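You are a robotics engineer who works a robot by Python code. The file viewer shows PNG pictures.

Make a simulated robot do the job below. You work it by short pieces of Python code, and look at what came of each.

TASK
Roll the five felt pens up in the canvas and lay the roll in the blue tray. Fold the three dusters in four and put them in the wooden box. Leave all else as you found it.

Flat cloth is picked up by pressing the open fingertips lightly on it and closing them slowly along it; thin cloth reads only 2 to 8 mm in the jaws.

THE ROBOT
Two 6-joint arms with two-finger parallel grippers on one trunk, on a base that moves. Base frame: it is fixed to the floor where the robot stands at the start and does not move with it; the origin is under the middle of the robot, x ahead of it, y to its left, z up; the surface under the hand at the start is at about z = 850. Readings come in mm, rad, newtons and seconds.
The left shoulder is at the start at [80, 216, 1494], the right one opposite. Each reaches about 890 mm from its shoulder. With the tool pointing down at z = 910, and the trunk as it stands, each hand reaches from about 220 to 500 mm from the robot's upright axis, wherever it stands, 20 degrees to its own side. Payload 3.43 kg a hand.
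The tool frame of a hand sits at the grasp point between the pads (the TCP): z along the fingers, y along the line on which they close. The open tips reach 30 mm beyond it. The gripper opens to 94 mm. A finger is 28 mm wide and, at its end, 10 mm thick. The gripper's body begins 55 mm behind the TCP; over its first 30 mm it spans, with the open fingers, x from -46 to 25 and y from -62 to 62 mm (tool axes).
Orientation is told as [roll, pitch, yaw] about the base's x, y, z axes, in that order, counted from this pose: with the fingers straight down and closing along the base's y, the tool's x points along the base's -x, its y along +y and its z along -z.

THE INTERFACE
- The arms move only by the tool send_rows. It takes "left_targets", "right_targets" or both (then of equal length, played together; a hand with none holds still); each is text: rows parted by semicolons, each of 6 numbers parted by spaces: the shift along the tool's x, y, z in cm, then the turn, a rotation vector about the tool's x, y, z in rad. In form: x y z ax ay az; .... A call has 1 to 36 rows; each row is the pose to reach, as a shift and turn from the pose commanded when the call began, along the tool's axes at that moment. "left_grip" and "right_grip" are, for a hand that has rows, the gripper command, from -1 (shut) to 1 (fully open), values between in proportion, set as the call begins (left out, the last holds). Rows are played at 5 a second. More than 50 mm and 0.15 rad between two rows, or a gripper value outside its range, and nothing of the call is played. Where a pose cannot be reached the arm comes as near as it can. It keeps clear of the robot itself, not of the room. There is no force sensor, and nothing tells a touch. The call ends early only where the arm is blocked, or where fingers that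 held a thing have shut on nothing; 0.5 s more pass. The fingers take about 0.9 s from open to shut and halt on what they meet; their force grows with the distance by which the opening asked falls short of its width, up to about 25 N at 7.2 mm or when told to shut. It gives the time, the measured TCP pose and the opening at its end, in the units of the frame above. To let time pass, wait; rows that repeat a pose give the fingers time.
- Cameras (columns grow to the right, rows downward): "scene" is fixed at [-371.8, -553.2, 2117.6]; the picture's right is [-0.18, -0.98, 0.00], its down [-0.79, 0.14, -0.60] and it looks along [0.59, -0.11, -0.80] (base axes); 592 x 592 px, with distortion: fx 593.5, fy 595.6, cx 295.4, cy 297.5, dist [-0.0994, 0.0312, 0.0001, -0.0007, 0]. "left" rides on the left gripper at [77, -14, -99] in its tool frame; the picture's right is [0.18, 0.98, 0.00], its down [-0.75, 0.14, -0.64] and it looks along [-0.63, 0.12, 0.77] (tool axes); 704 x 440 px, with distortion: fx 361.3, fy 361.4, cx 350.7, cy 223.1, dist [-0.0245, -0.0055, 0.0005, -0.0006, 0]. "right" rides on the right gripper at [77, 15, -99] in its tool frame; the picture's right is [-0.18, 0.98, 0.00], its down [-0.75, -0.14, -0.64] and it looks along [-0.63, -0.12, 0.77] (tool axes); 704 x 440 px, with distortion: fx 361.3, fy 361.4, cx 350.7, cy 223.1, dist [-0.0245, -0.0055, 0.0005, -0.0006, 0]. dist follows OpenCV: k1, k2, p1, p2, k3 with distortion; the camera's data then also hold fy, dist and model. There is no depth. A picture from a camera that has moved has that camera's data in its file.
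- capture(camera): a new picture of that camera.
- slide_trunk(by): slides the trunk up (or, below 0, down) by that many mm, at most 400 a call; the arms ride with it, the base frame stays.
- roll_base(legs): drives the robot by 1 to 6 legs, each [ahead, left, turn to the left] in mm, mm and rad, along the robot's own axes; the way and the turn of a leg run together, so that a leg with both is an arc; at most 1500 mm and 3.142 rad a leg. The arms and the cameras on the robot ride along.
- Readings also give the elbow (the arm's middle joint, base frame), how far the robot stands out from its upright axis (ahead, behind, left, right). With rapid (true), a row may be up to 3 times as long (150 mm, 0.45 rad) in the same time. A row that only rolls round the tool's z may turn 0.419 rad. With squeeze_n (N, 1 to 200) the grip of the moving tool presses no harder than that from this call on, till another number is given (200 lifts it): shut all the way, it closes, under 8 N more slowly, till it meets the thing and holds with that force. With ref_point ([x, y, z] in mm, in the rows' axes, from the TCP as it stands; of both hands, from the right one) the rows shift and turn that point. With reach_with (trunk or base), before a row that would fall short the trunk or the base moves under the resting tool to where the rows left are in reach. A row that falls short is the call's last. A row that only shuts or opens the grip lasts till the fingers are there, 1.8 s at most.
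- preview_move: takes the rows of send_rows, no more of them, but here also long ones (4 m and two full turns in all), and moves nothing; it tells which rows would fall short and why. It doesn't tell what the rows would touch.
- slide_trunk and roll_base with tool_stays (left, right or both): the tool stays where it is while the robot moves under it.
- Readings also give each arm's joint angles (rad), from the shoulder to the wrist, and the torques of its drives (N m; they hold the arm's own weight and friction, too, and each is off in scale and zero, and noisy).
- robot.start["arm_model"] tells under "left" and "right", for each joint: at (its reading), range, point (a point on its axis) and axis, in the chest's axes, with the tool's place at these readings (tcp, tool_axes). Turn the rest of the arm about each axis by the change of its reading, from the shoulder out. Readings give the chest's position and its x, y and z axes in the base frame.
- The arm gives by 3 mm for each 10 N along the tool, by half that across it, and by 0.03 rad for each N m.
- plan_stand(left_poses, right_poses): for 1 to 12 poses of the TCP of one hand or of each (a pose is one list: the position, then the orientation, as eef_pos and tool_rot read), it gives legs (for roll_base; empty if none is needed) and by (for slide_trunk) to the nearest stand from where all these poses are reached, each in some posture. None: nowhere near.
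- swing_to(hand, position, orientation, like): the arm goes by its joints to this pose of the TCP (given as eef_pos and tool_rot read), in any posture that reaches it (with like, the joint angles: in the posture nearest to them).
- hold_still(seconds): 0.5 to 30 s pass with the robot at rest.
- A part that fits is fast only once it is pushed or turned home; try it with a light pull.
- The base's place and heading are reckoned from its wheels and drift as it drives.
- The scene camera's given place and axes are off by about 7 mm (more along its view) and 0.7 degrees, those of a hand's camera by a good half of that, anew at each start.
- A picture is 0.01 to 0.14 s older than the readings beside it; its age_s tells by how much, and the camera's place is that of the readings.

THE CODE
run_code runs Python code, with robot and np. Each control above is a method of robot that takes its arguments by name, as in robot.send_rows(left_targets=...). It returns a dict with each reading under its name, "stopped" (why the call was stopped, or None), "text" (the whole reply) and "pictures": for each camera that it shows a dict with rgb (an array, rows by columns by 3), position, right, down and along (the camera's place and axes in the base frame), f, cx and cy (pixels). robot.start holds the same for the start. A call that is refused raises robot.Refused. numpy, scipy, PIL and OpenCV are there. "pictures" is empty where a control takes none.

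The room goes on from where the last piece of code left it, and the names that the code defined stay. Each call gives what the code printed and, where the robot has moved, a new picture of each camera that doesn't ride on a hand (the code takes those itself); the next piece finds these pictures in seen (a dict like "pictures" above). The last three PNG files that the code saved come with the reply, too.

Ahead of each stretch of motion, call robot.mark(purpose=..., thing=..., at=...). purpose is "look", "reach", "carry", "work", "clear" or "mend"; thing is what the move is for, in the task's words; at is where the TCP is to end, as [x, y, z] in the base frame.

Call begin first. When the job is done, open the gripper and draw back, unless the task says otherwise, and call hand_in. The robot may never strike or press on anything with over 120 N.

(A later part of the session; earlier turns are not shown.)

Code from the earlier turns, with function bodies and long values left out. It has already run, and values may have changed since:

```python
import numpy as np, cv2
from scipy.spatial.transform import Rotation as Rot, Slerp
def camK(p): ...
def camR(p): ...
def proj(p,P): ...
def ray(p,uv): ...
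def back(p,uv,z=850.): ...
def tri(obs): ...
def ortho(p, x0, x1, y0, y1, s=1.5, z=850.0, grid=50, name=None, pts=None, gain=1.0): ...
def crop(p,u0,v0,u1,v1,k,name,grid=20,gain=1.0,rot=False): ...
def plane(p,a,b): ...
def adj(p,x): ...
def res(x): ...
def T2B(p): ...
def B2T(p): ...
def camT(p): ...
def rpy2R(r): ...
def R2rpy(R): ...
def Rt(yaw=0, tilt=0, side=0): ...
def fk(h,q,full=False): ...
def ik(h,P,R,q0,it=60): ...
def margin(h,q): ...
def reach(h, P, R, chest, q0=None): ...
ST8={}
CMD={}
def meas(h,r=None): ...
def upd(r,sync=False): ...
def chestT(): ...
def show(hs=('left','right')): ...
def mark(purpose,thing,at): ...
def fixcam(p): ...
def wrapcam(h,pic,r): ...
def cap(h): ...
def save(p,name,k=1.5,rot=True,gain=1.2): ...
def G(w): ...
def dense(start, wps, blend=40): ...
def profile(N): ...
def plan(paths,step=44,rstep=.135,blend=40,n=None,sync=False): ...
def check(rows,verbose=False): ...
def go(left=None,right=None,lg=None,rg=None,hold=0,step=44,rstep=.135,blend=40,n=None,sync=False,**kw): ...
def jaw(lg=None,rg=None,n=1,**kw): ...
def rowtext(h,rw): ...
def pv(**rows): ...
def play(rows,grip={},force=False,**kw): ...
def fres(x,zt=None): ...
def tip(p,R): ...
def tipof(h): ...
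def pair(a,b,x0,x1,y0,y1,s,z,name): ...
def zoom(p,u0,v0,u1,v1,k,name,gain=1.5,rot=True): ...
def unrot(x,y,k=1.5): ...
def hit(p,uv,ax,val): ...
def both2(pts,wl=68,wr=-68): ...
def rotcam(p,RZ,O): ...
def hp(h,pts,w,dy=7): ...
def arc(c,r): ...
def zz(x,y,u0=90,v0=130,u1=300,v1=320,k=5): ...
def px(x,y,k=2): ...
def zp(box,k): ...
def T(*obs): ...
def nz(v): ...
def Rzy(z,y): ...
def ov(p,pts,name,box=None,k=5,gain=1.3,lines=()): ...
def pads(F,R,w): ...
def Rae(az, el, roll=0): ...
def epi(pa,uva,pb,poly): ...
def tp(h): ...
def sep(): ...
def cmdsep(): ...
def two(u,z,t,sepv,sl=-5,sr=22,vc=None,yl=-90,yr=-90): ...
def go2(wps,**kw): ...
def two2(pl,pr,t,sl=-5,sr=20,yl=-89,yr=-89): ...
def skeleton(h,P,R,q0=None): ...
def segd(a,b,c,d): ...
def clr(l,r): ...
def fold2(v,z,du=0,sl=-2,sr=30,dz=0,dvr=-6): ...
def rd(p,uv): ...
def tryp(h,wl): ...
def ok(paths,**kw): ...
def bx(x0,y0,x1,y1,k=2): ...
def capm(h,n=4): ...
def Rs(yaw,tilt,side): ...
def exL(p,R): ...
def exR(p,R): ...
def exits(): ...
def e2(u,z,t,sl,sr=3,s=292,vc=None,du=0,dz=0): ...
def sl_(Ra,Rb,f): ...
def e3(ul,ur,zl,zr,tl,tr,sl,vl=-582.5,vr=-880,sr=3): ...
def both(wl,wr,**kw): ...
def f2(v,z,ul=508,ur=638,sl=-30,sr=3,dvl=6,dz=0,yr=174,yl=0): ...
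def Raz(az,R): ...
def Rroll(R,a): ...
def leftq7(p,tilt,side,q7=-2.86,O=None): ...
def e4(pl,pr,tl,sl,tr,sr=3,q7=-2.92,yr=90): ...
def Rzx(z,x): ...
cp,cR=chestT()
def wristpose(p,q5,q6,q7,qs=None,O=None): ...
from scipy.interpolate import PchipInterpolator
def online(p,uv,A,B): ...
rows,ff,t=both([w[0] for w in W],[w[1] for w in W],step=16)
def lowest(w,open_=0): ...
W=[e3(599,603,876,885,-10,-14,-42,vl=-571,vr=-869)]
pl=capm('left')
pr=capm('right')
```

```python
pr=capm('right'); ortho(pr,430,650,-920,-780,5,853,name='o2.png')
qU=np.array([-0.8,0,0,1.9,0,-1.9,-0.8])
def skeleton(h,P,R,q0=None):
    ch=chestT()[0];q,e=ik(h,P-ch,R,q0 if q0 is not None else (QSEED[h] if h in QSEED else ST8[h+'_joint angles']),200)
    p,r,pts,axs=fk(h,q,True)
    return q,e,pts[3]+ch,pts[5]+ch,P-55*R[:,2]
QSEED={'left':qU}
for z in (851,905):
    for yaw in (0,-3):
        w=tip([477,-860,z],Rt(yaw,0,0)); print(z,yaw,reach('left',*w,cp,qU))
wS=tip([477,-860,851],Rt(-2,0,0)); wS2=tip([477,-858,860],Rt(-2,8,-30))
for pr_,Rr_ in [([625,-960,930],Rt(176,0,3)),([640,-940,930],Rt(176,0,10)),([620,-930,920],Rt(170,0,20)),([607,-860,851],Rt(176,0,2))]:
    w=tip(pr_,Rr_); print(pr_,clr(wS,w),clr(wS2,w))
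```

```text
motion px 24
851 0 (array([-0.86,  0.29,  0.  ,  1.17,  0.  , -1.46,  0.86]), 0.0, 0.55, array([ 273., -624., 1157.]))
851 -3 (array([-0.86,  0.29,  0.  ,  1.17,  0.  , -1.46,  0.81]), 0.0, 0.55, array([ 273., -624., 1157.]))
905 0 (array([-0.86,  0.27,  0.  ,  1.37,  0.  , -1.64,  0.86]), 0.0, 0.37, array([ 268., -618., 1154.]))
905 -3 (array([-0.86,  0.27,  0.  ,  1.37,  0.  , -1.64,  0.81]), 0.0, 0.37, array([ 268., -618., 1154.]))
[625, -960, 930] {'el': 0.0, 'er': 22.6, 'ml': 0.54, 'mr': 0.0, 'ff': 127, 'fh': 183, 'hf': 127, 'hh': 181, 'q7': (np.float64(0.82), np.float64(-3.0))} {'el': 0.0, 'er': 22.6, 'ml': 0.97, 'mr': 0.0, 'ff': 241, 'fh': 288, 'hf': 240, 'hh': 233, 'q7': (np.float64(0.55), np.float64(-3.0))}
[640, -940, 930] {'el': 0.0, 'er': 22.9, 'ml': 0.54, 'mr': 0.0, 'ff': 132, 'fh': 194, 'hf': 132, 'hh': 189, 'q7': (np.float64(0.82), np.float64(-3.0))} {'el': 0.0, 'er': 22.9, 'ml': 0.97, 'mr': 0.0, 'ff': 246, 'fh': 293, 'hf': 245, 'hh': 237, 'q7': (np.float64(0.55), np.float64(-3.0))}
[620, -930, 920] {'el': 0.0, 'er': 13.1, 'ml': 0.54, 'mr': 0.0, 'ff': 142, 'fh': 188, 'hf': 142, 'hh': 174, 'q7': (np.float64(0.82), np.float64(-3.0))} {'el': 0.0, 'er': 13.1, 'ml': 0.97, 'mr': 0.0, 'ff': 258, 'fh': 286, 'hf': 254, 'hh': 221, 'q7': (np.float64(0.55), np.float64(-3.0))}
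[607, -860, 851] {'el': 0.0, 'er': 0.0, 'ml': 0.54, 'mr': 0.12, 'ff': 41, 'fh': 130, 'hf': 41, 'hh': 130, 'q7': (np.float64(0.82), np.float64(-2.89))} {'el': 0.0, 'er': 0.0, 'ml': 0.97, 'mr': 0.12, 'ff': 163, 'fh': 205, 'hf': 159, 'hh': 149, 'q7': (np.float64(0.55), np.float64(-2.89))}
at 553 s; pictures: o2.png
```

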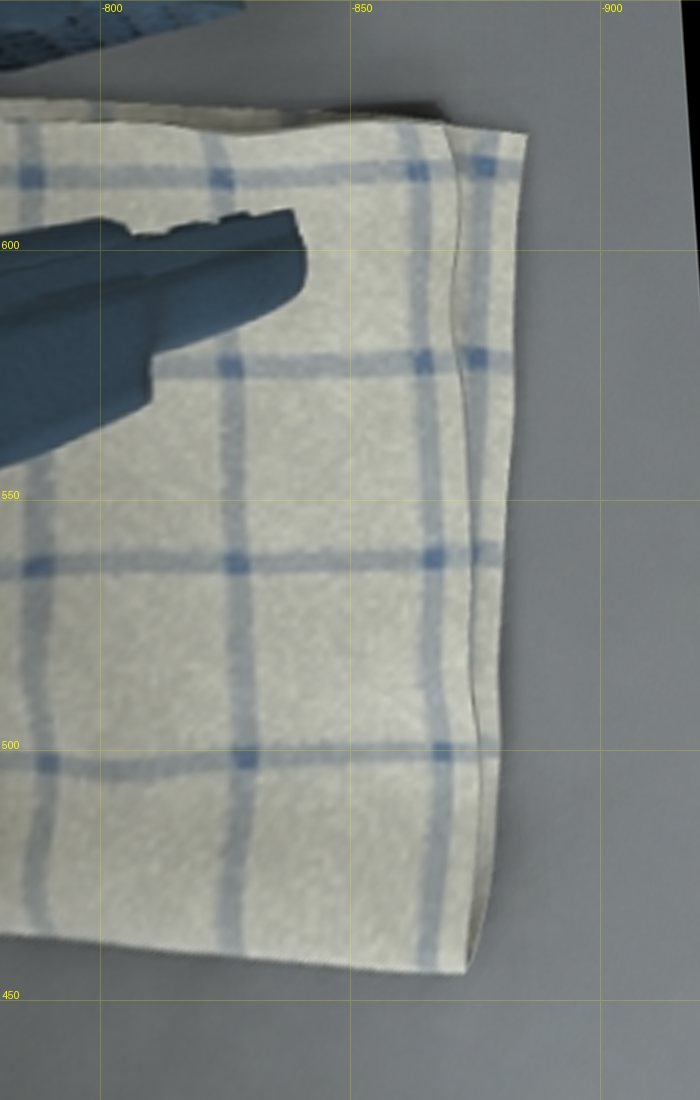

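```python
def jpath(K,O=np.zeros(3),step=40,rs=0.135,js=0.28):
    ip=PchipInterpolator(np.arange(len(K)),np.array(K,float)); qa=np.array(ST8['left_joint angles'])
    S_=np.linspace(0,len(K)-1,161);D=[];Q=[];qs=qa[[0,1,3]]
    for s in S_:
        k=ip(s); w,q,e=wristpose(k[:3],*k[3:6],qs=qs,O=O); qs=q[[0,1,3]];D.append(w);Q.append(q)
    c=[0]
    for i in range(1,len(S_)):
        c.append(c[-1]+max(np.linalg.norm(D[i][0]-D[i-1][0])/step,Rot.from_matrix(D[i][1]@D[i-1][1].T).magnitude()/rs,np.abs(Q[i]-Q[i-1]).max()/js))
    c=np.array(c);N=1
    while np.diff(np.r_[0,profile(N)]).max()*c[-1]>1: N+=1
    out=[];QQ=[];qs=qa[[0,1,3]]
    for s in np.interp(profile(N)*c[-1],c,S_):
        k=ip(s); w,q,e=wristpose(k[:3],*k[3:6],qs=qs,O=O); qs=q[[0,1,3]];out.append(w);QQ.append(q)
    return out,np.array(QQ)
qa=np.array(ST8['left_joint angles'])
wE=tip([477,-857,905],Rt(-2,0,0)); qE=ik('left',cR.T@(wE[0]-cp),cR.T@wE[1],qU,200)[0]; print(qE.round(2))
K=[[*tp('left'),*qa[4:]],
   [690,-585,955,-2.05,0.85,-1.35],
   [700,-610,958,-1.45,0.22,-0.95],
   [695,-630,958,-1.15,-0.15,-0.72],
   [630,-700,950,-0.55,-0.75,-0.15],
   [520,-815,930,-0.08,-1.45,0.65],
   [477,-857,905,*qE[4:]]]
rl,QQ=jpath(K,rs=0.14); print(len(rl))
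for w,q in zip(rl,QQ): print((w[0]+30*w[1][:,2]).round(),q.round(2),'z',w[1][:,2].round(2),'cam z',round((w[0]+w[1]@[77,-14,-99])[2]))
rl[-1]=wE
rr=plan({'right':[tip([628,-930,930],Rt(160,0,20))]})['right']; print(len(rr)); rr=rr+[rr[-1]]*(len(rl)-len(rr))
rowsU={'left':rl,'right':rr}
print(check(rowsU,True),pv(**rowsU))
```

```text
[-0.86  0.27  0.    1.38  0.   -1.64  0.82]
38
[ 649. -557.  951.] [ 0.27  0.33  0.    1.21 -2.36  1.67 -1.78] z [ 0.07 -0.71 -0.7 ] cam z 1097
[ 656. -561.  951.] [ 0.27  0.25  0.    1.32 -2.33  1.56 -1.72] z [ 0.21 -0.69 -0.69] cam z 1097
[ 663. -565.  952.] [ 0.27  0.18  0.    1.39 -2.3   1.43 -1.66] z [ 0.33 -0.68 -0.66] cam z 1096
[ 671. -569.  953.] [ 0.26  0.13  0.    1.43 -2.26  1.31 -1.6 ] z [ 0.43 -0.66 -0.62] cam z 1094
[ 677. -573.  953.] [ 0.24  0.09  0.    1.45 -2.21  1.18 -1.53] z [ 0.53 -0.63 -0.57] cam z 1091
[ 683. -577.  954.] [ 0.22  0.05  0.    1.46 -2.16  1.06 -1.47] z [ 0.61 -0.61 -0.52] cam z 1087
[ 687. -582.  955.] [ 0.2   0.02  0.    1.46 -2.1   0.94 -1.4 ] z [ 0.67 -0.58 -0.46] cam z 1083
[ 690. -586.  955.] [ 0.17 -0.01  0.    1.45 -2.04  0.83 -1.34] z [ 0.73 -0.54 -0.42] cam z 1079
[ 693. -589.  956.] [ 0.14 -0.03  0.    1.45 -1.97  0.73 -1.28] z [ 0.78 -0.51 -0.37] cam z 1073
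[ 694. -593.  956.] [ 0.11 -0.05  0.    1.43 -1.89  0.64 -1.22] z [ 0.81 -0.48 -0.33] cam z 1067
[ 696. -596.  957.] [ 0.08 -0.06  0.    1.42 -1.8   0.55 -1.17] z [ 0.85 -0.44 -0.3 ] cam z 1061
[ 698. -599.  957.] [ 0.04 -0.07  0.    1.41 -1.72  0.47 -1.11] z [ 0.87 -0.41 -0.27] cam z 1053
[ 699. -603.  958.] [ 0.   -0.08  0.    1.4  -1.63  0.39 -1.06] z [ 0.89 -0.37 -0.25] cam z 1046
[ 700. -606.  958.] [-0.04 -0.08  0.    1.4  -1.54  0.31 -1.01] z [ 0.91 -0.33 -0.23] cam z 1038
[ 700. -610.  958.] [-0.08 -0.09  0.    1.4  -1.45  0.22 -0.95] z [ 0.93 -0.29 -0.23] cam z 1030
[ 700. -615.  958.] [-0.14 -0.1   0.    1.41 -1.37  0.12 -0.89] z [ 0.94 -0.24 -0.23] cam z 1023
[ 698. -620.  958.] [-0.19 -0.1   0.    1.42 -1.28  0.01 -0.83] z [ 0.95 -0.2  -0.24] cam z 1016
[ 696. -626.  958.] [-0.25 -0.1   0.    1.44 -1.2  -0.09 -0.76] z [ 0.95 -0.15 -0.26] cam z 1009
[ 694. -632.  958.] [-0.3  -0.1   0.    1.46 -1.12 -0.18 -0.7 ] z [ 0.95 -0.12 -0.29] cam z 1003
[ 689. -639.  957.] [-0.34 -0.11  0.    1.48 -1.04 -0.26 -0.63] z [ 0.94 -0.09 -0.31] cam z 997
[ 682. -647.  957.] [-0.38 -0.11  0.    1.51 -0.97 -0.33 -0.57] z [ 0.93 -0.08 -0.35] cam z 991
[ 674. -655.  956.] [-0.42 -0.12  0.    1.54 -0.89 -0.41 -0.5 ] z [ 0.92 -0.07 -0.38] cam z 986
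[ 665. -664.  955.] [-0.45 -0.13  0.    1.58 -0.81 -0.48 -0.43] z [ 0.9  -0.07 -0.42] cam z 981
[ 656. -673.  954.] [-0.49 -0.13  0.    1.61 -0.74 -0.55 -0.36] z [ 0.88 -0.07 -0.46] cam z 978
[ 647. -683.  952.] [-0.52 -0.13  0.    1.64 -0.67 -0.62 -0.28] z [ 0.86 -0.07 -0.51] cam z 976
[ 637. -693.  951.] [-0.54 -0.13  0.    1.67 -0.6  -0.7  -0.21] z [ 0.83 -0.08 -0.56] cam z 976
[ 627. -703.  950.] [-0.57 -0.13  0.    1.7  -0.53 -0.77 -0.13] z [ 0.79 -0.09 -0.6 ] cam z 977
[ 616. -715.  948.] [-0.6  -0.12  0.    1.72 -0.47 -0.85 -0.04] z [ 0.75 -0.1  -0.65] cam z 980
[ 605. -727.  946.] [-0.62 -0.11  0.    1.74 -0.41 -0.93  0.05] z [ 0.7  -0.11 -0.7 ] cam z 984
[ 592. -740.  945.] [-0.65 -0.09  0.    1.75 -0.35 -1.02  0.15] z [ 0.65 -0.12 -0.75] cam z 990
[ 579. -753.  942.] [-0.67 -0.07  0.    1.76 -0.3  -1.1   0.25] z [ 0.59 -0.14 -0.79] cam z 998
[ 566. -768.  940.] [-0.69 -0.05  0.    1.76 -0.24 -1.18  0.35] z [ 0.52 -0.15 -0.84] cam z 1006
[ 551. -783.  938.] [-0.71 -0.02  0.    1.75 -0.18 -1.27  0.45] z [ 0.45 -0.16 -0.88] cam z 1015
[ 536. -799.  934.] [-0.74  0.02  0.    1.72 -0.13 -1.36  0.56] z [ 0.36 -0.16 -0.92] cam z 1025
[ 518. -817.  929.] [-0.77  0.08  0.    1.67 -0.07 -1.46  0.66] z [ 0.25 -0.14 -0.96] cam z 1034
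[ 497. -838.  921.] [-0.81  0.15  0.    1.57 -0.03 -1.56  0.75] z [ 0.13 -0.09 -0.99] cam z 1038
[ 483. -852.  912.] [-0.84  0.23  0.    1.46 -0.01 -1.63  0.8 ] z [ 0.04 -0.04 -1.  ] cam z 1038
[ 477. -857.  905.] [-0.86  0.26  0.    1.38  0.   -1.64  0.82] z [ 0. -0. -1.] cam z 1034
9
left 38 rows; margin 0.34 jump 0.13 end [-0.86  0.26  0.    1.38 -0.   -1.64  0.82]
right 38 rows; margin 0.12 jump 0.16 end [ 0.14  0.26  0.    1.42  0.35 -1.72 -2.88]
Traceback (most recent call last):
  File "code283", line 29, in <module>
    print(check(rowsU,True),pv(**rowsU))
                            ~~^^^^^^^^^
Refused: the rows must be a list of 1 to 36 entries
at 553 s; pictures: none, as the robot has not moved
```

```python
K=[[*tp('left'),*qa[4:]],
   [690,-585,955,-2.05,0.85,-1.35],
   [700,-610,958,-1.45,0.22,-0.95],
   [695,-630,958,-1.15,-0.15,-0.72],
   [630,-700,950,-0.55,-0.75,-0.15],
   [520,-815,930,-0.08,-1.45,0.65],
   [477,-857,905,*qE[4:]]]
rl,QQ=jpath(K,rs=0.149); print(len(rl)); rl[-1]=wE
rr=plan({'right':[tip([628,-930,930],Rt(160,0,20))]},n=14)['right']; rr=rr+[rr[-1]]*(len(rl)-len(rr))
rowsU={'left':rl,'right':rr}
print(max(Rot.from_matrix(a[1]@b[1].T).magnitude() for a,b in zip(rl[1:],rl[:-1])))
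t=pv(left=rl[:36],right=rr[:36]); print(check(rowsU,True),t)
if 'every row' in t and len(rl)<=36:
    mark('reach','white duster: spine corner for the second fold',wE[0])
    try: play(rowsU,{'left':34,'right':44})
    except Exception as e: print('EXC',e)
    show()
    pl=capm('left');pl=capm('left'); pr=capm('right')
    save(pr,'r.png',2)
    ortho(pl,430,650,-920,-780,4,853,name='o.png');ortho(pr,430,650,-920,-780,4,853,name='o2.png')
```

```text
36
0.14765044338249975
left 36 rows; margin 0.34 jump 0.13 end [-0.86  0.26  0.    1.38 -0.   -1.64  0.82]
right 36 rows; margin 0.12 jump 0.1 end [ 0.14  0.26  0.    1.42  0.35 -1.72 -2.88]
True left hand would fall short: row 25 (row 25: joint 6 at its end (1 is at the shoulder); short by 12.0 mm and 5.219 rad; no clear posture reaches the last pose from here; it does with the base -71.0 mm ahead and -71.0 to the left; it does with the tool turned by [-0.262, 0.052, 0.0] rad about the base axes; with reach_with the robot looks for a place from which the rows are in reach)
at 553 s; pictures: scene
```

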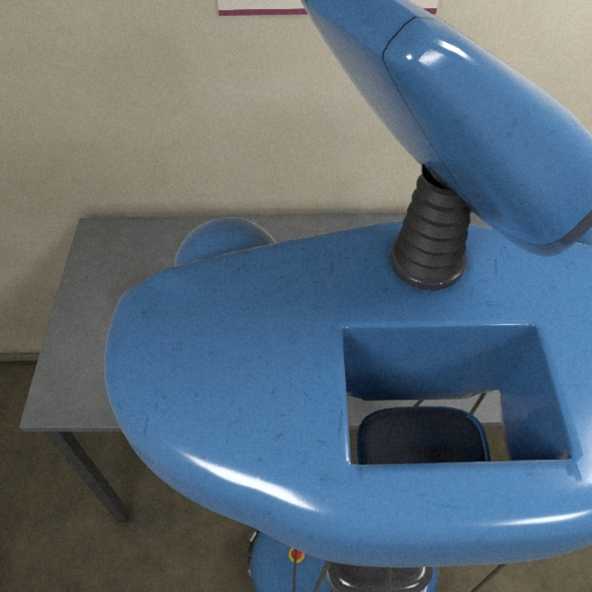

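```python
def rowtext(h,rw):
    p0,R0_=CMD[h];prev=np.zeros(3);out=[]
    for p,R in rw:
        rv=Rot.from_matrix(R0_.T@R).as_rotvec();a=np.linalg.norm(rv)
        if a>1e-6:
            alt=rv*(1-2*np.pi/a)
            if np.linalg.norm(alt-prev)<np.linalg.norm(rv-prev): rv=alt
        prev=rv
        out.append(' '.join('%.4f'%x for x in np.r_[R0_.T@(np.array(p,float)-p0)/10,rv]))
    return '; '.join(out)
tx=rowtext('left',rl); V=np.array([[float(x) for x in r_.split()] for r_ in tx.split(';')]); print(np.linalg.norm(V[:,3:],axis=1).round(2)); print(np.linalg.norm(np.diff(V[:,3:],axis=0),axis=1).round(2))
print(pv(left=rl,right=rr))
```

```text
[0.08 0.23 0.37 0.51 0.64 0.78 0.91 1.04 1.17 1.3  1.42 1.55 1.68 1.81
 1.95 2.08 2.22 2.35 2.48 2.61 2.74 2.87 3.01 3.14 3.28 3.41 3.56 3.7
 3.84 3.98 4.13 4.27 4.4  4.48 4.52 4.53]
[0.15 0.15 0.15 0.15 0.15 0.15 0.15 0.15 0.15 0.15 0.15 0.15 0.15 0.15
 0.15 0.15 0.15 0.16 0.16 0.16 0.16 0.16 0.16 0.16 0.16 0.16 0.16 0.16
 0.16 0.16 0.18 0.23 0.34 0.32 0.18]
every row is in reach
at 553 s; pictures: scene
```

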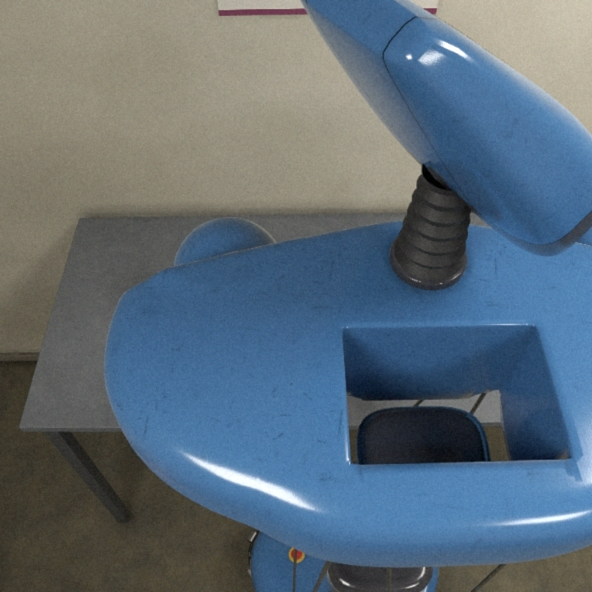

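```python
mark('reach','white duster: spine corner for the second fold',wE[0])
try:
    play(rowsU,{'left':34,'right':44}); done=True
except Exception as e: print('EXC',e); done=False
show()
if done:
    pl=capm('left');pl=capm('left'); pr=capm('right')
    save(pr,'r.png',2)
    ortho(pl,430,650,-920,-780,4,853,name='o.png');ortho(pr,430,650,-920,-780,4,853,name='o2.png')
```

```text
left at [ 476.9 -857.8  935.1] err [-0.1 -0.8  0.1] [ 0.002 -0.    -0.004] w 33.8 q [-0.86  0.27  0.    1.38 -0.   -1.65  0.82]
right at [ 628.2 -939.9  958.2] err [0.2 0.3 0. ] [0.001 0.007 0.001] w 43.9 q [ 0.14  0.27  0.    1.41  0.35 -1.73 -2.88]
t 560.8 stopped None chest [ 101.8 -734.3 1493.4]
motion px 157413
motion px 0
motion px 5305
at 561 s; pictures: scene, r.png, o.png, o2.png
```

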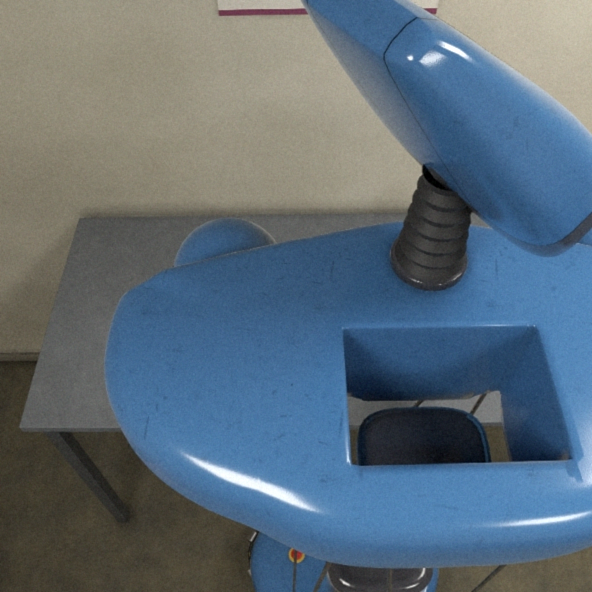

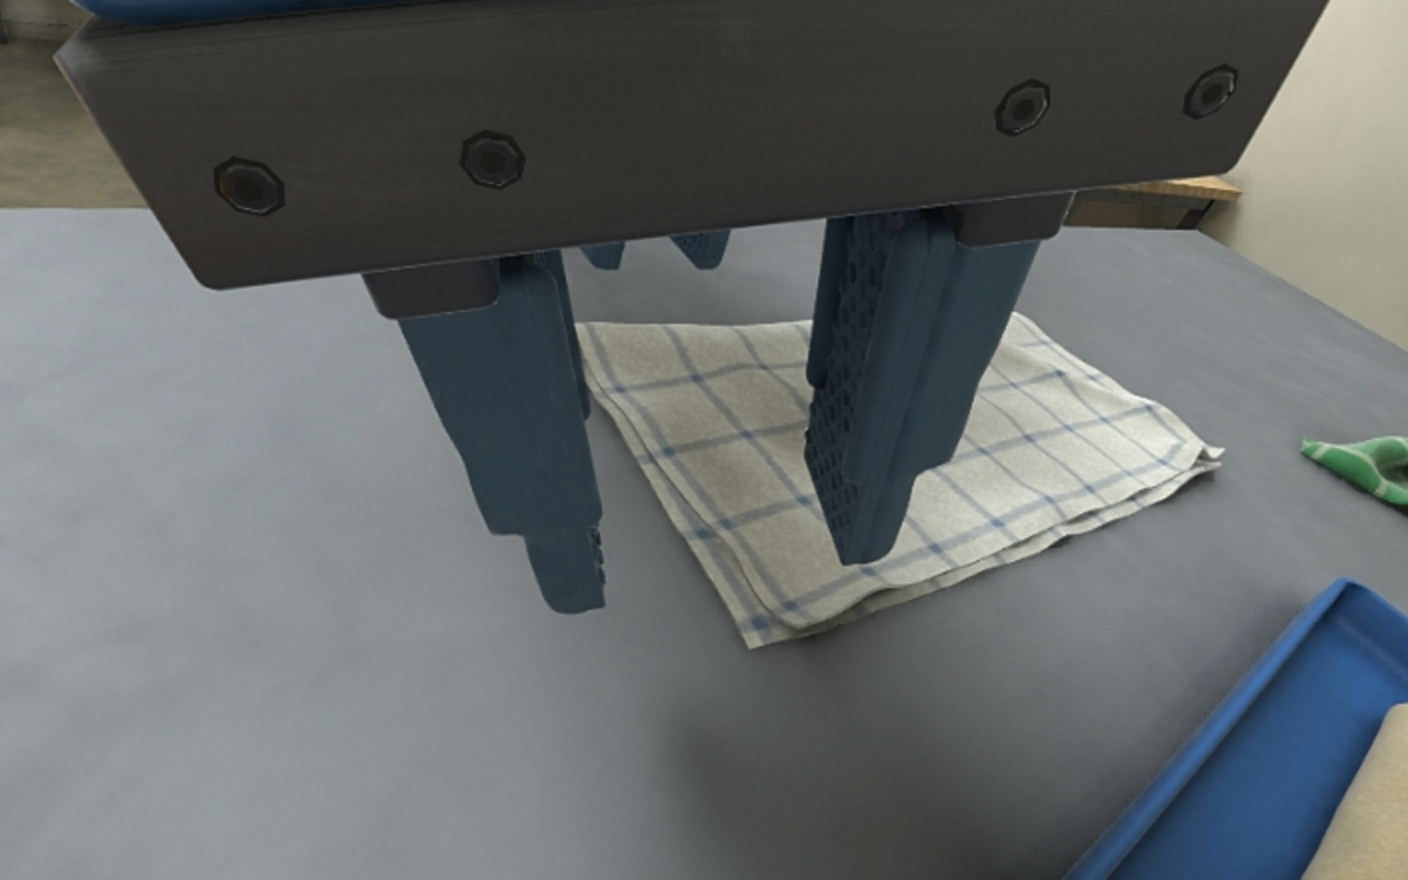

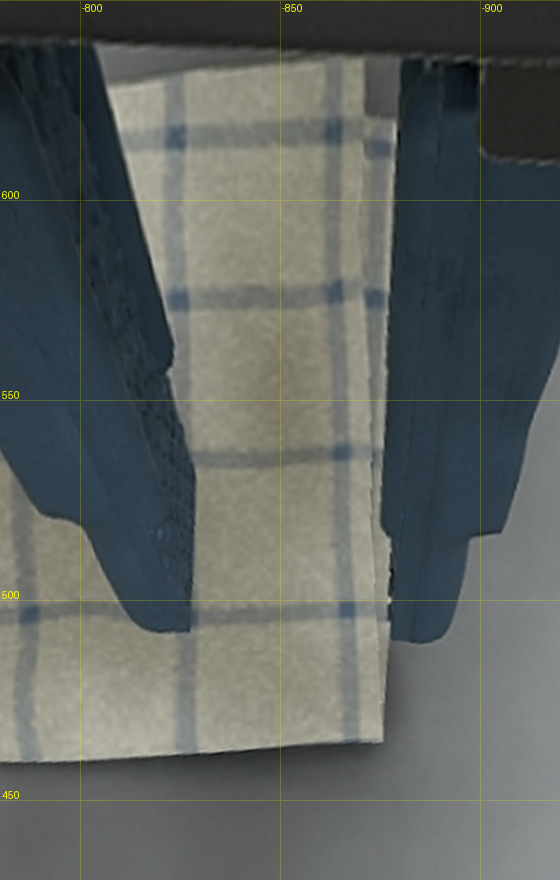

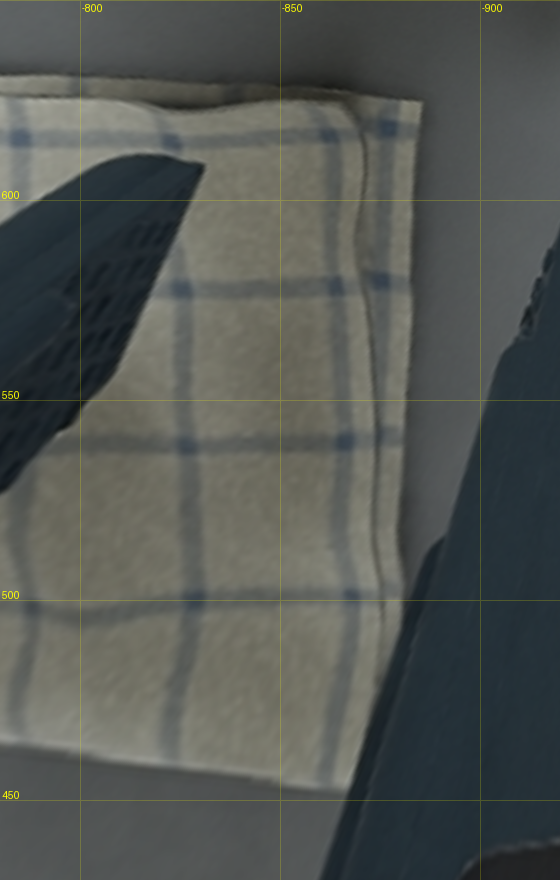

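```python
wS=tip([478,-854.5,850.9],Rt(-1,0,0))
mark('reach','white duster: spine corner',wS[0])
try:
    go(left=[wS],step=18)
    show(('left',))
    jaw(lg=0,n=1,squeeze_n=7)
except Exception as e: print('EXC',e)
show(('left',))
pl=capm('left'); pr=capm('right')
save(pl,'l.png',2);save(pr,'r.png',2)
```

```text
left at [ 478.8 -855.6  882.7] err [ 0.8 -1.1  1.8] [ 0.002 -0.    -0.004] w 33.8 q [-0.85  0.29  0.    1.18 -0.   -1.47  0.83]
t 562.0 stopped None chest [ 101.4 -734.  1493.5]
left at [ 478.5 -855.7  882.9] err [ 0.5 -1.2  2. ] [ 0.002 -0.004 -0.002] w 0.0 q [-0.85  0.29  0.    1.18 -0.   -1.47  0.83]
t 564.6 stopped None chest [ 101.2 -734.1 1493.4]
motion px 213051
motion px 0
at 565 s; pictures: scene, l.png, r.png
```

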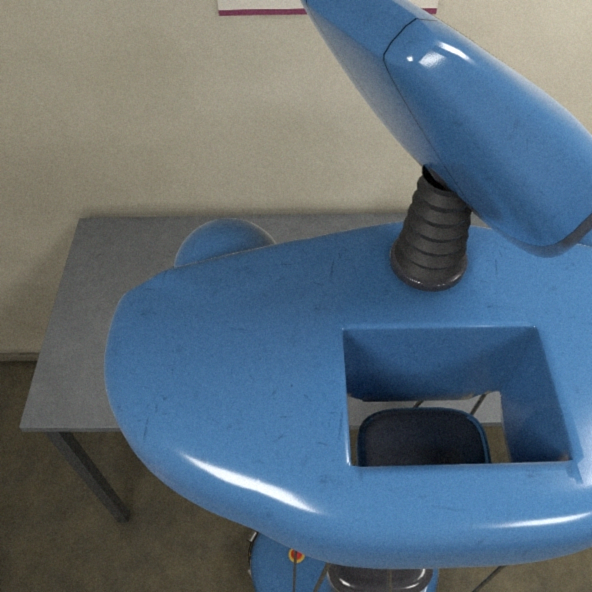

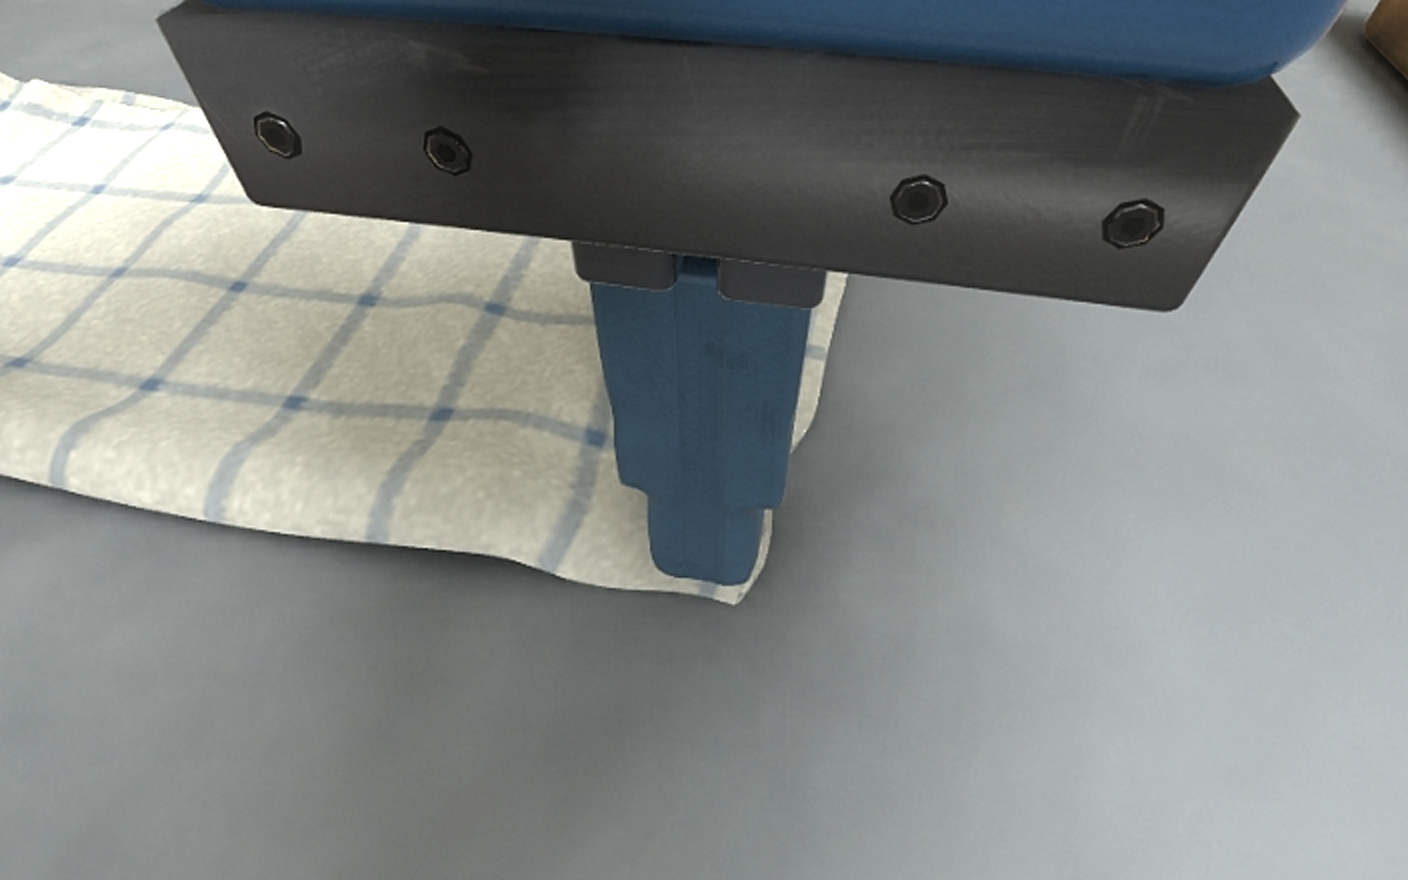

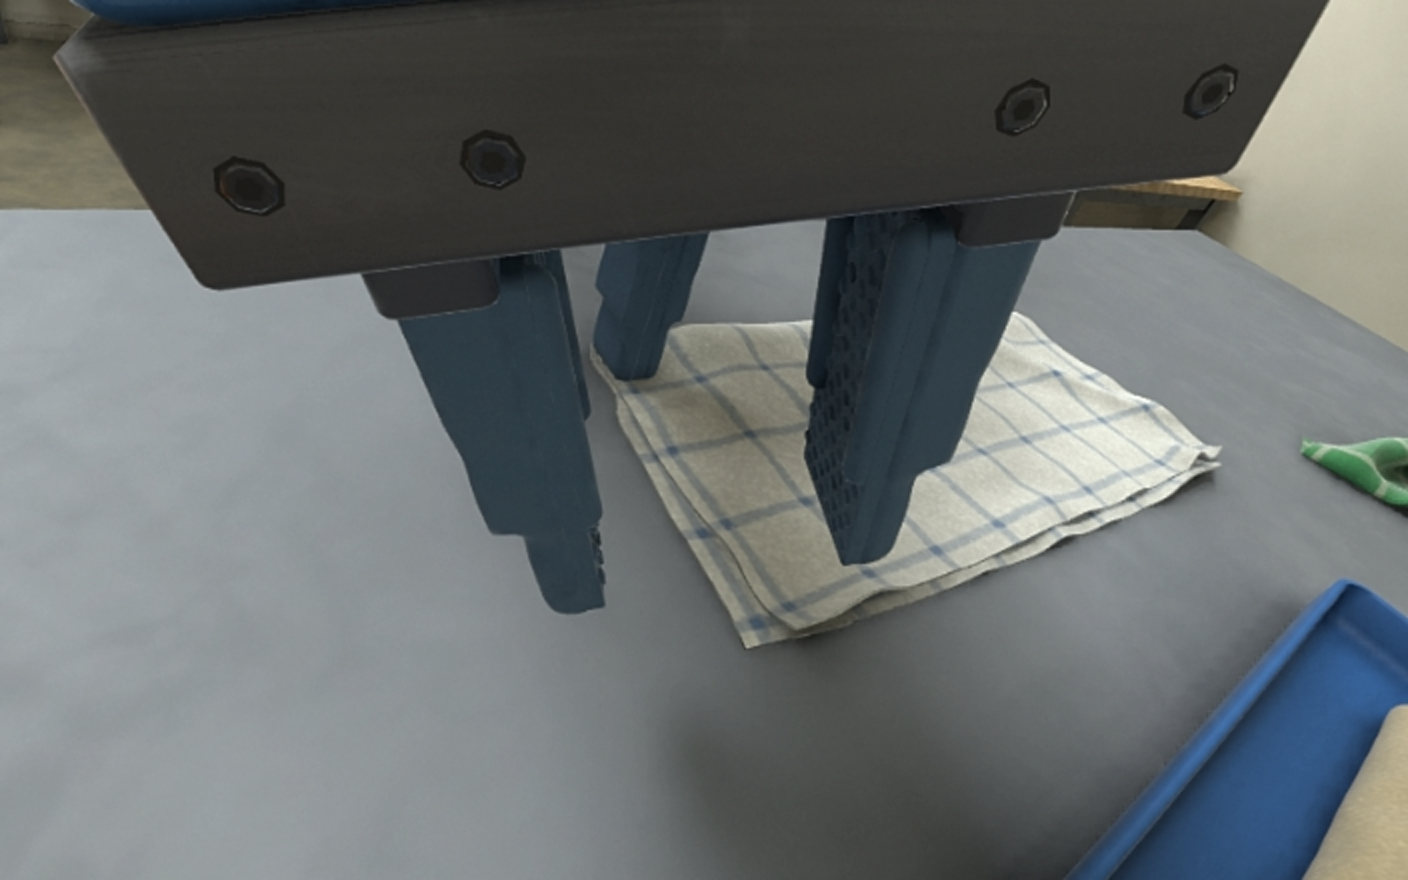

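```python
mark('mend','white duster: pinch the spine corner anew',tip([479,-845,866],Rt(-1,0,0))[0])
try:
    go(left=[tip([478,-853,862],Rt(-1,0,0))],step=18)
    go(left=[tip([479,-846,866],Rt(-1,0,0))],lg=46,step=18,n=2)
except Exception as e: print('EXC',e)
show(('left',))
pl=capm('left');pl=capm('left'); pr=capm('right')
save(pl,'l.png',2)
ortho(pl,430,560,-910,-760,6,853,name='o.png')
```

```text
left at [ 478.8 -846.4  896. ] err [-0.2 -0.4  0. ] [ 0.004 -0.002 -0.002] w 46.0 q [-0.84  0.26  0.    1.27 -0.   -1.53  0.82]
t 566.2 stopped None chest [ 101.7 -734.3 1493.4]
motion px 0
motion px 27795
motion px 0
at 566 s; pictures: scene, l.png, o.png
```

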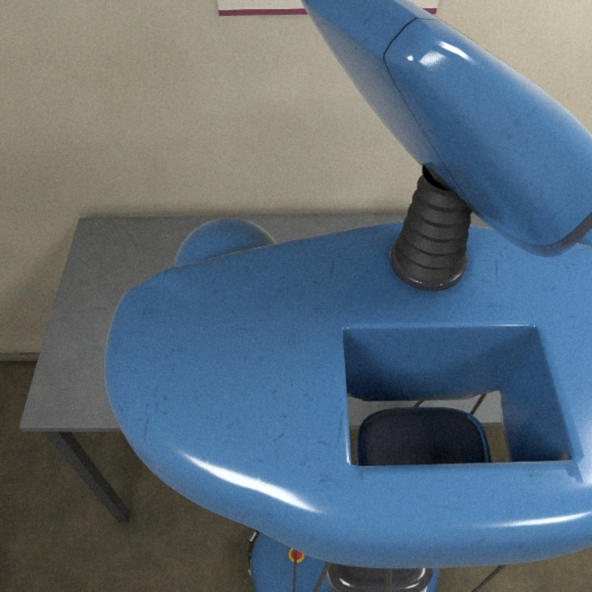

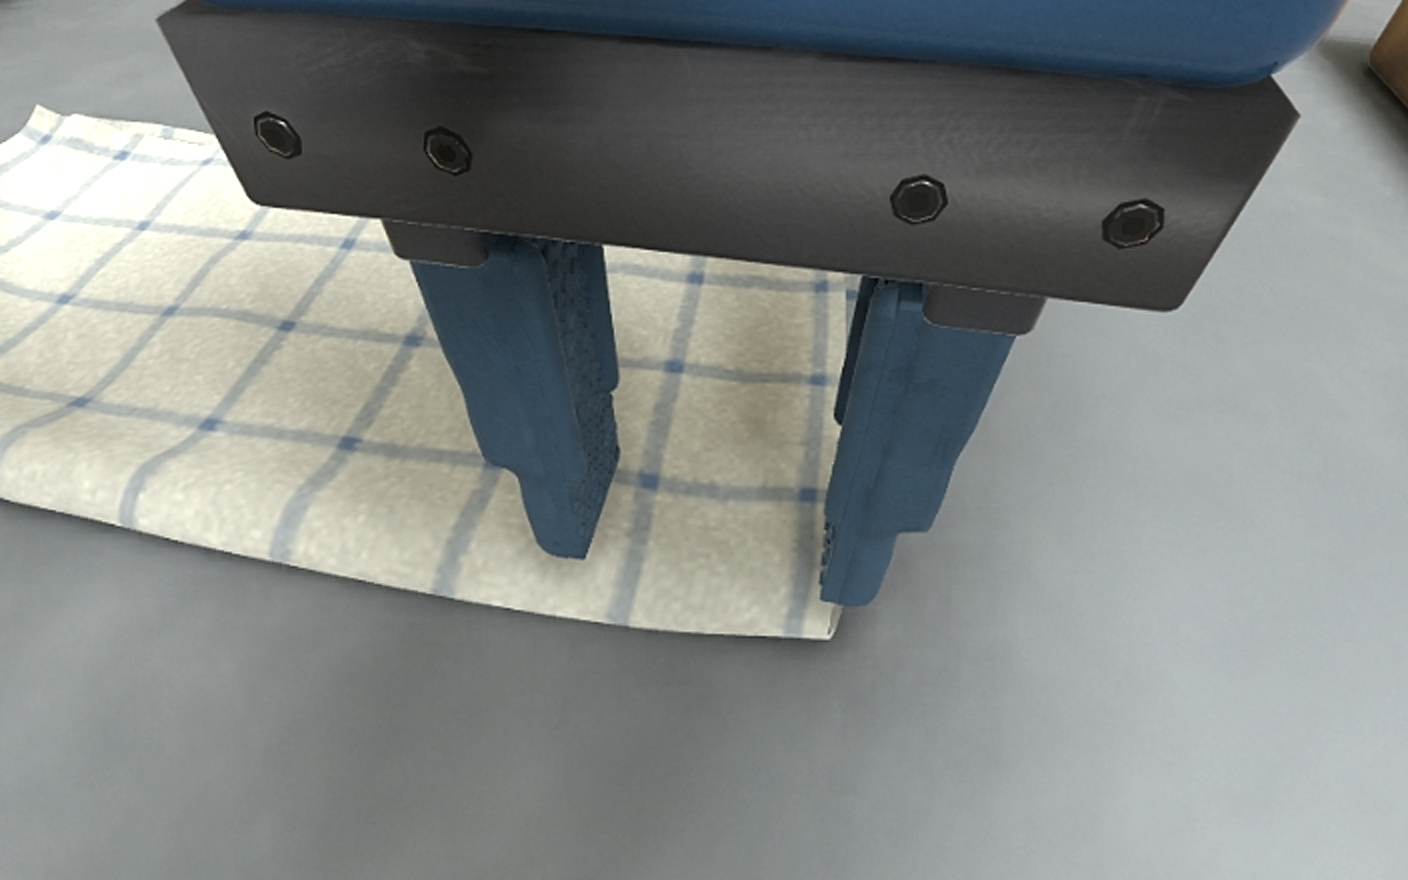

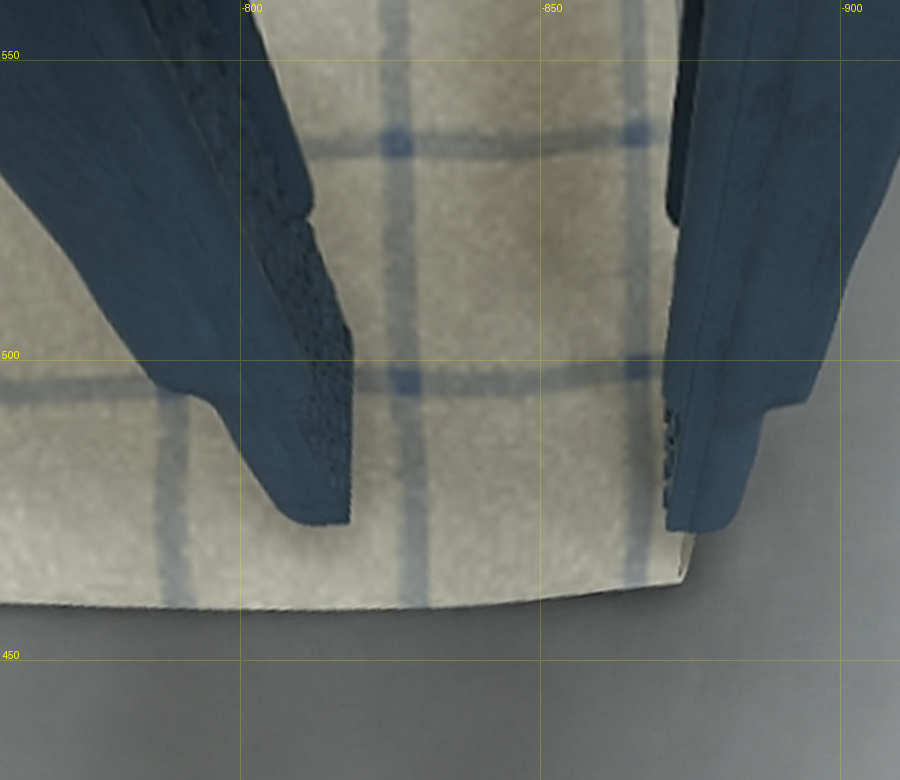

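```python
wS=tip([483,-844,850.5],Rt(-1,0,0))
mark('reach','white duster: spine corner',wS[0])
try:
    go(left=[wS],step=12)
    show(('left',))
    jaw(lg=0,n=1,squeeze_n=7)
except Exception as e: print('EXC',e)
show(('left',))
pl=capm('left');pl=capm('left'); pr=capm('right')
save(pl,'l.png',2);save(pr,'r.png',2)
```

```text
left at [ 482.8 -844.7  882.8] err [-0.2 -0.7  2.3] [ 0.002 -0.    -0.004] w 46.0 q [-0.83  0.27  0.    1.21 -0.   -1.48  0.8 ]
t 566.9 stopped None chest [ 101.6 -734.2 1493.5]
left at [ 483.7 -845.4  882.6] err [ 0.7 -1.4  2.1] [-0.002 -0.002 -0.002] w 7.0 q [-0.83  0.27  0.    1.2   0.   -1.48  0.8 ]
t 570.3 stopped None chest [ 101.2 -733.9 1493.4]
motion px 0
motion px 0
motion px 0
at 570 s; pictures: scene, l.png, r.png
```

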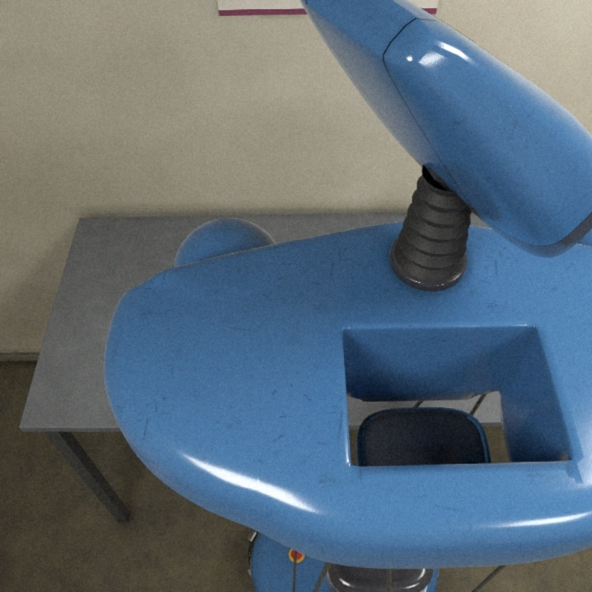

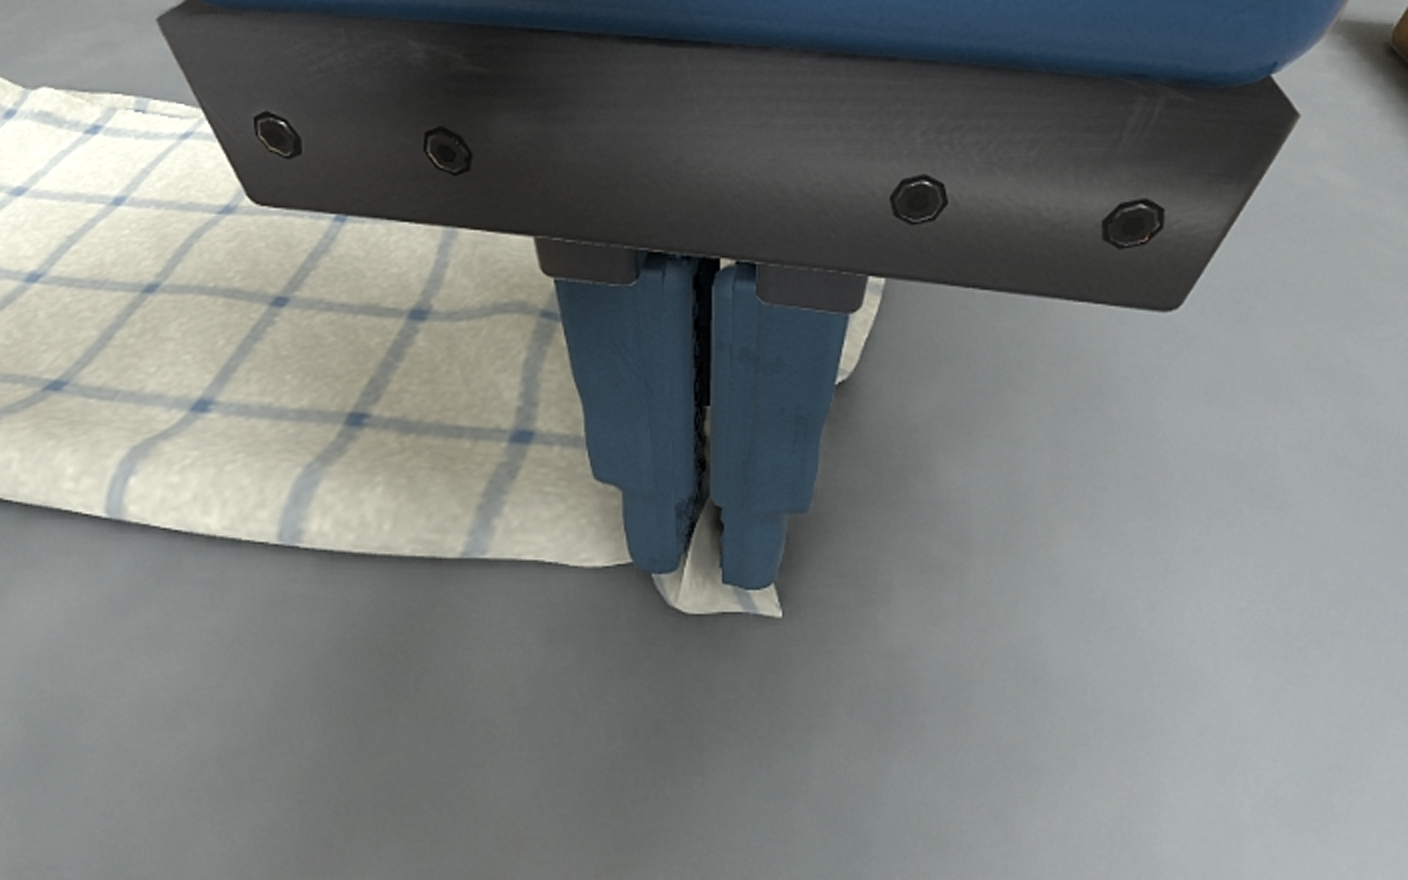

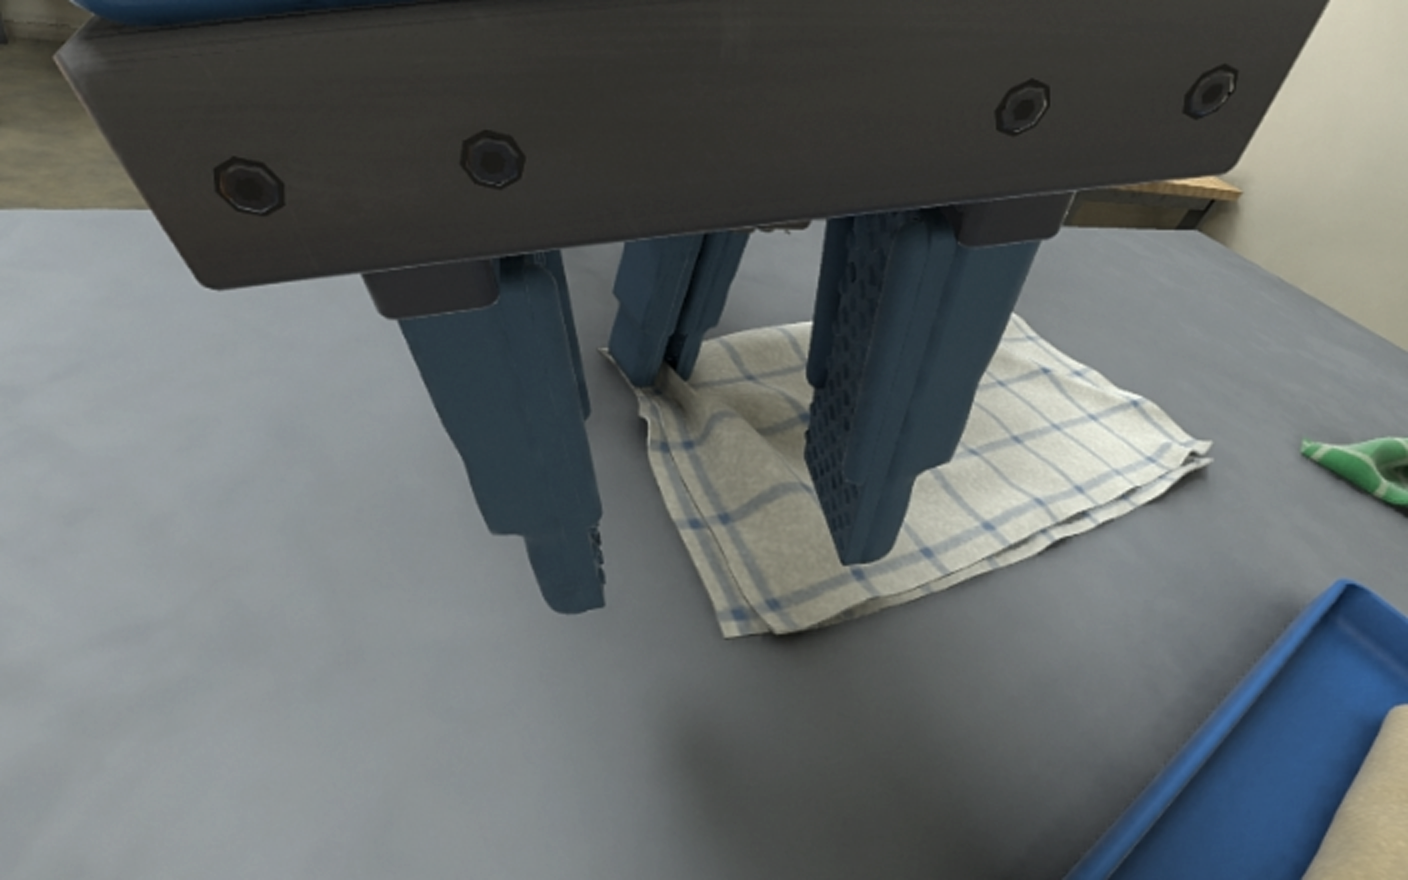

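```python
try:
    jaw(lg=0,n=1,squeeze_n=22)
    show(('left',))
    pr=capm('right'); ortho(pr,500,650,-930,-800,6,853,name='o2.png')
    wl=[tip([483,-844,858],Rt(-1,3,-12)),tip([483,-845,864],Rt(-1,6,-30))]
    wr=[tip([622,-900,915],Rt(168,0,12)),tip([608,-862,890],Rt(176,0,3))]
    rows,ff,t=both(wl,wr,step=30); print(ff,t)
except Exception as e: print('EXC',e)
```

```text
left at [ 483.4 -845.1  882.7] err [ 0.4 -1.1  2.2] [-0.004 -0.003 -0.002] w 5.9 q [-0.83  0.27  0.    1.21  0.   -1.47  0.8 ]
t 570.9 stopped None chest [ 101.3 -733.9 1493.4]
motion px 0
[161, 164, 169, 176, 181, 183] every row is in reach
at 571 s; pictures: scene, o2.png
```

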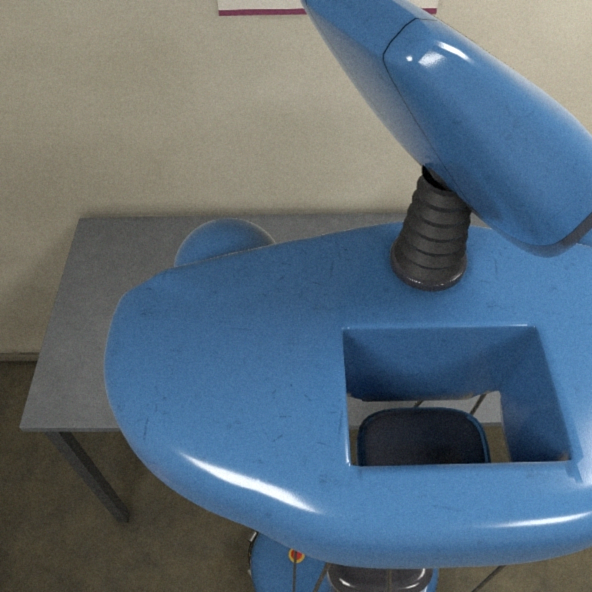

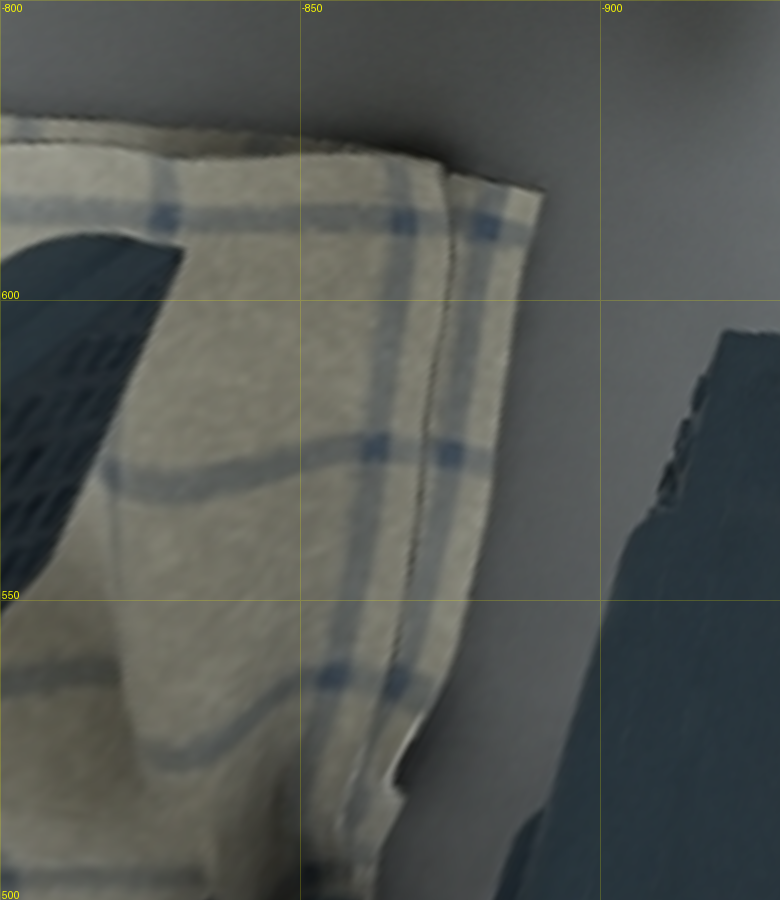

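```python
mark('reach','white duster: open corner',wr[-1][0])
try: play(rows)
except Exception as e: print('EXC',e)
show()
pr=capm('right');pr=capm('right');pl=capm('left')
save(pl,'l.png',2);save(pr,'r.png',2);ortho(pr,500,650,-930,-800,6,853,name='o2.png')
```

```text
left at [ 480.7 -830.5  890.3] err [ 0.7 -0.5  0.5] [0.002 0.001 0.002] w 2.3 q [-0.65 -0.    0.    1.49  0.39 -1.1   0.52]
right at [ 607.4 -863.4  920. ] err [-0.6  0.2  0. ] [0.    0.005 0.002] w 43.9 q [-0.17  0.22  0.    1.4   0.05 -1.61 -2.9 ]
t 572.7 stopped None chest [ 101.8 -734.5 1493.4]
motion px 22244
motion px 0
motion px 0
at 573 s; pictures: scene, l.png, r.png, o2.png
```

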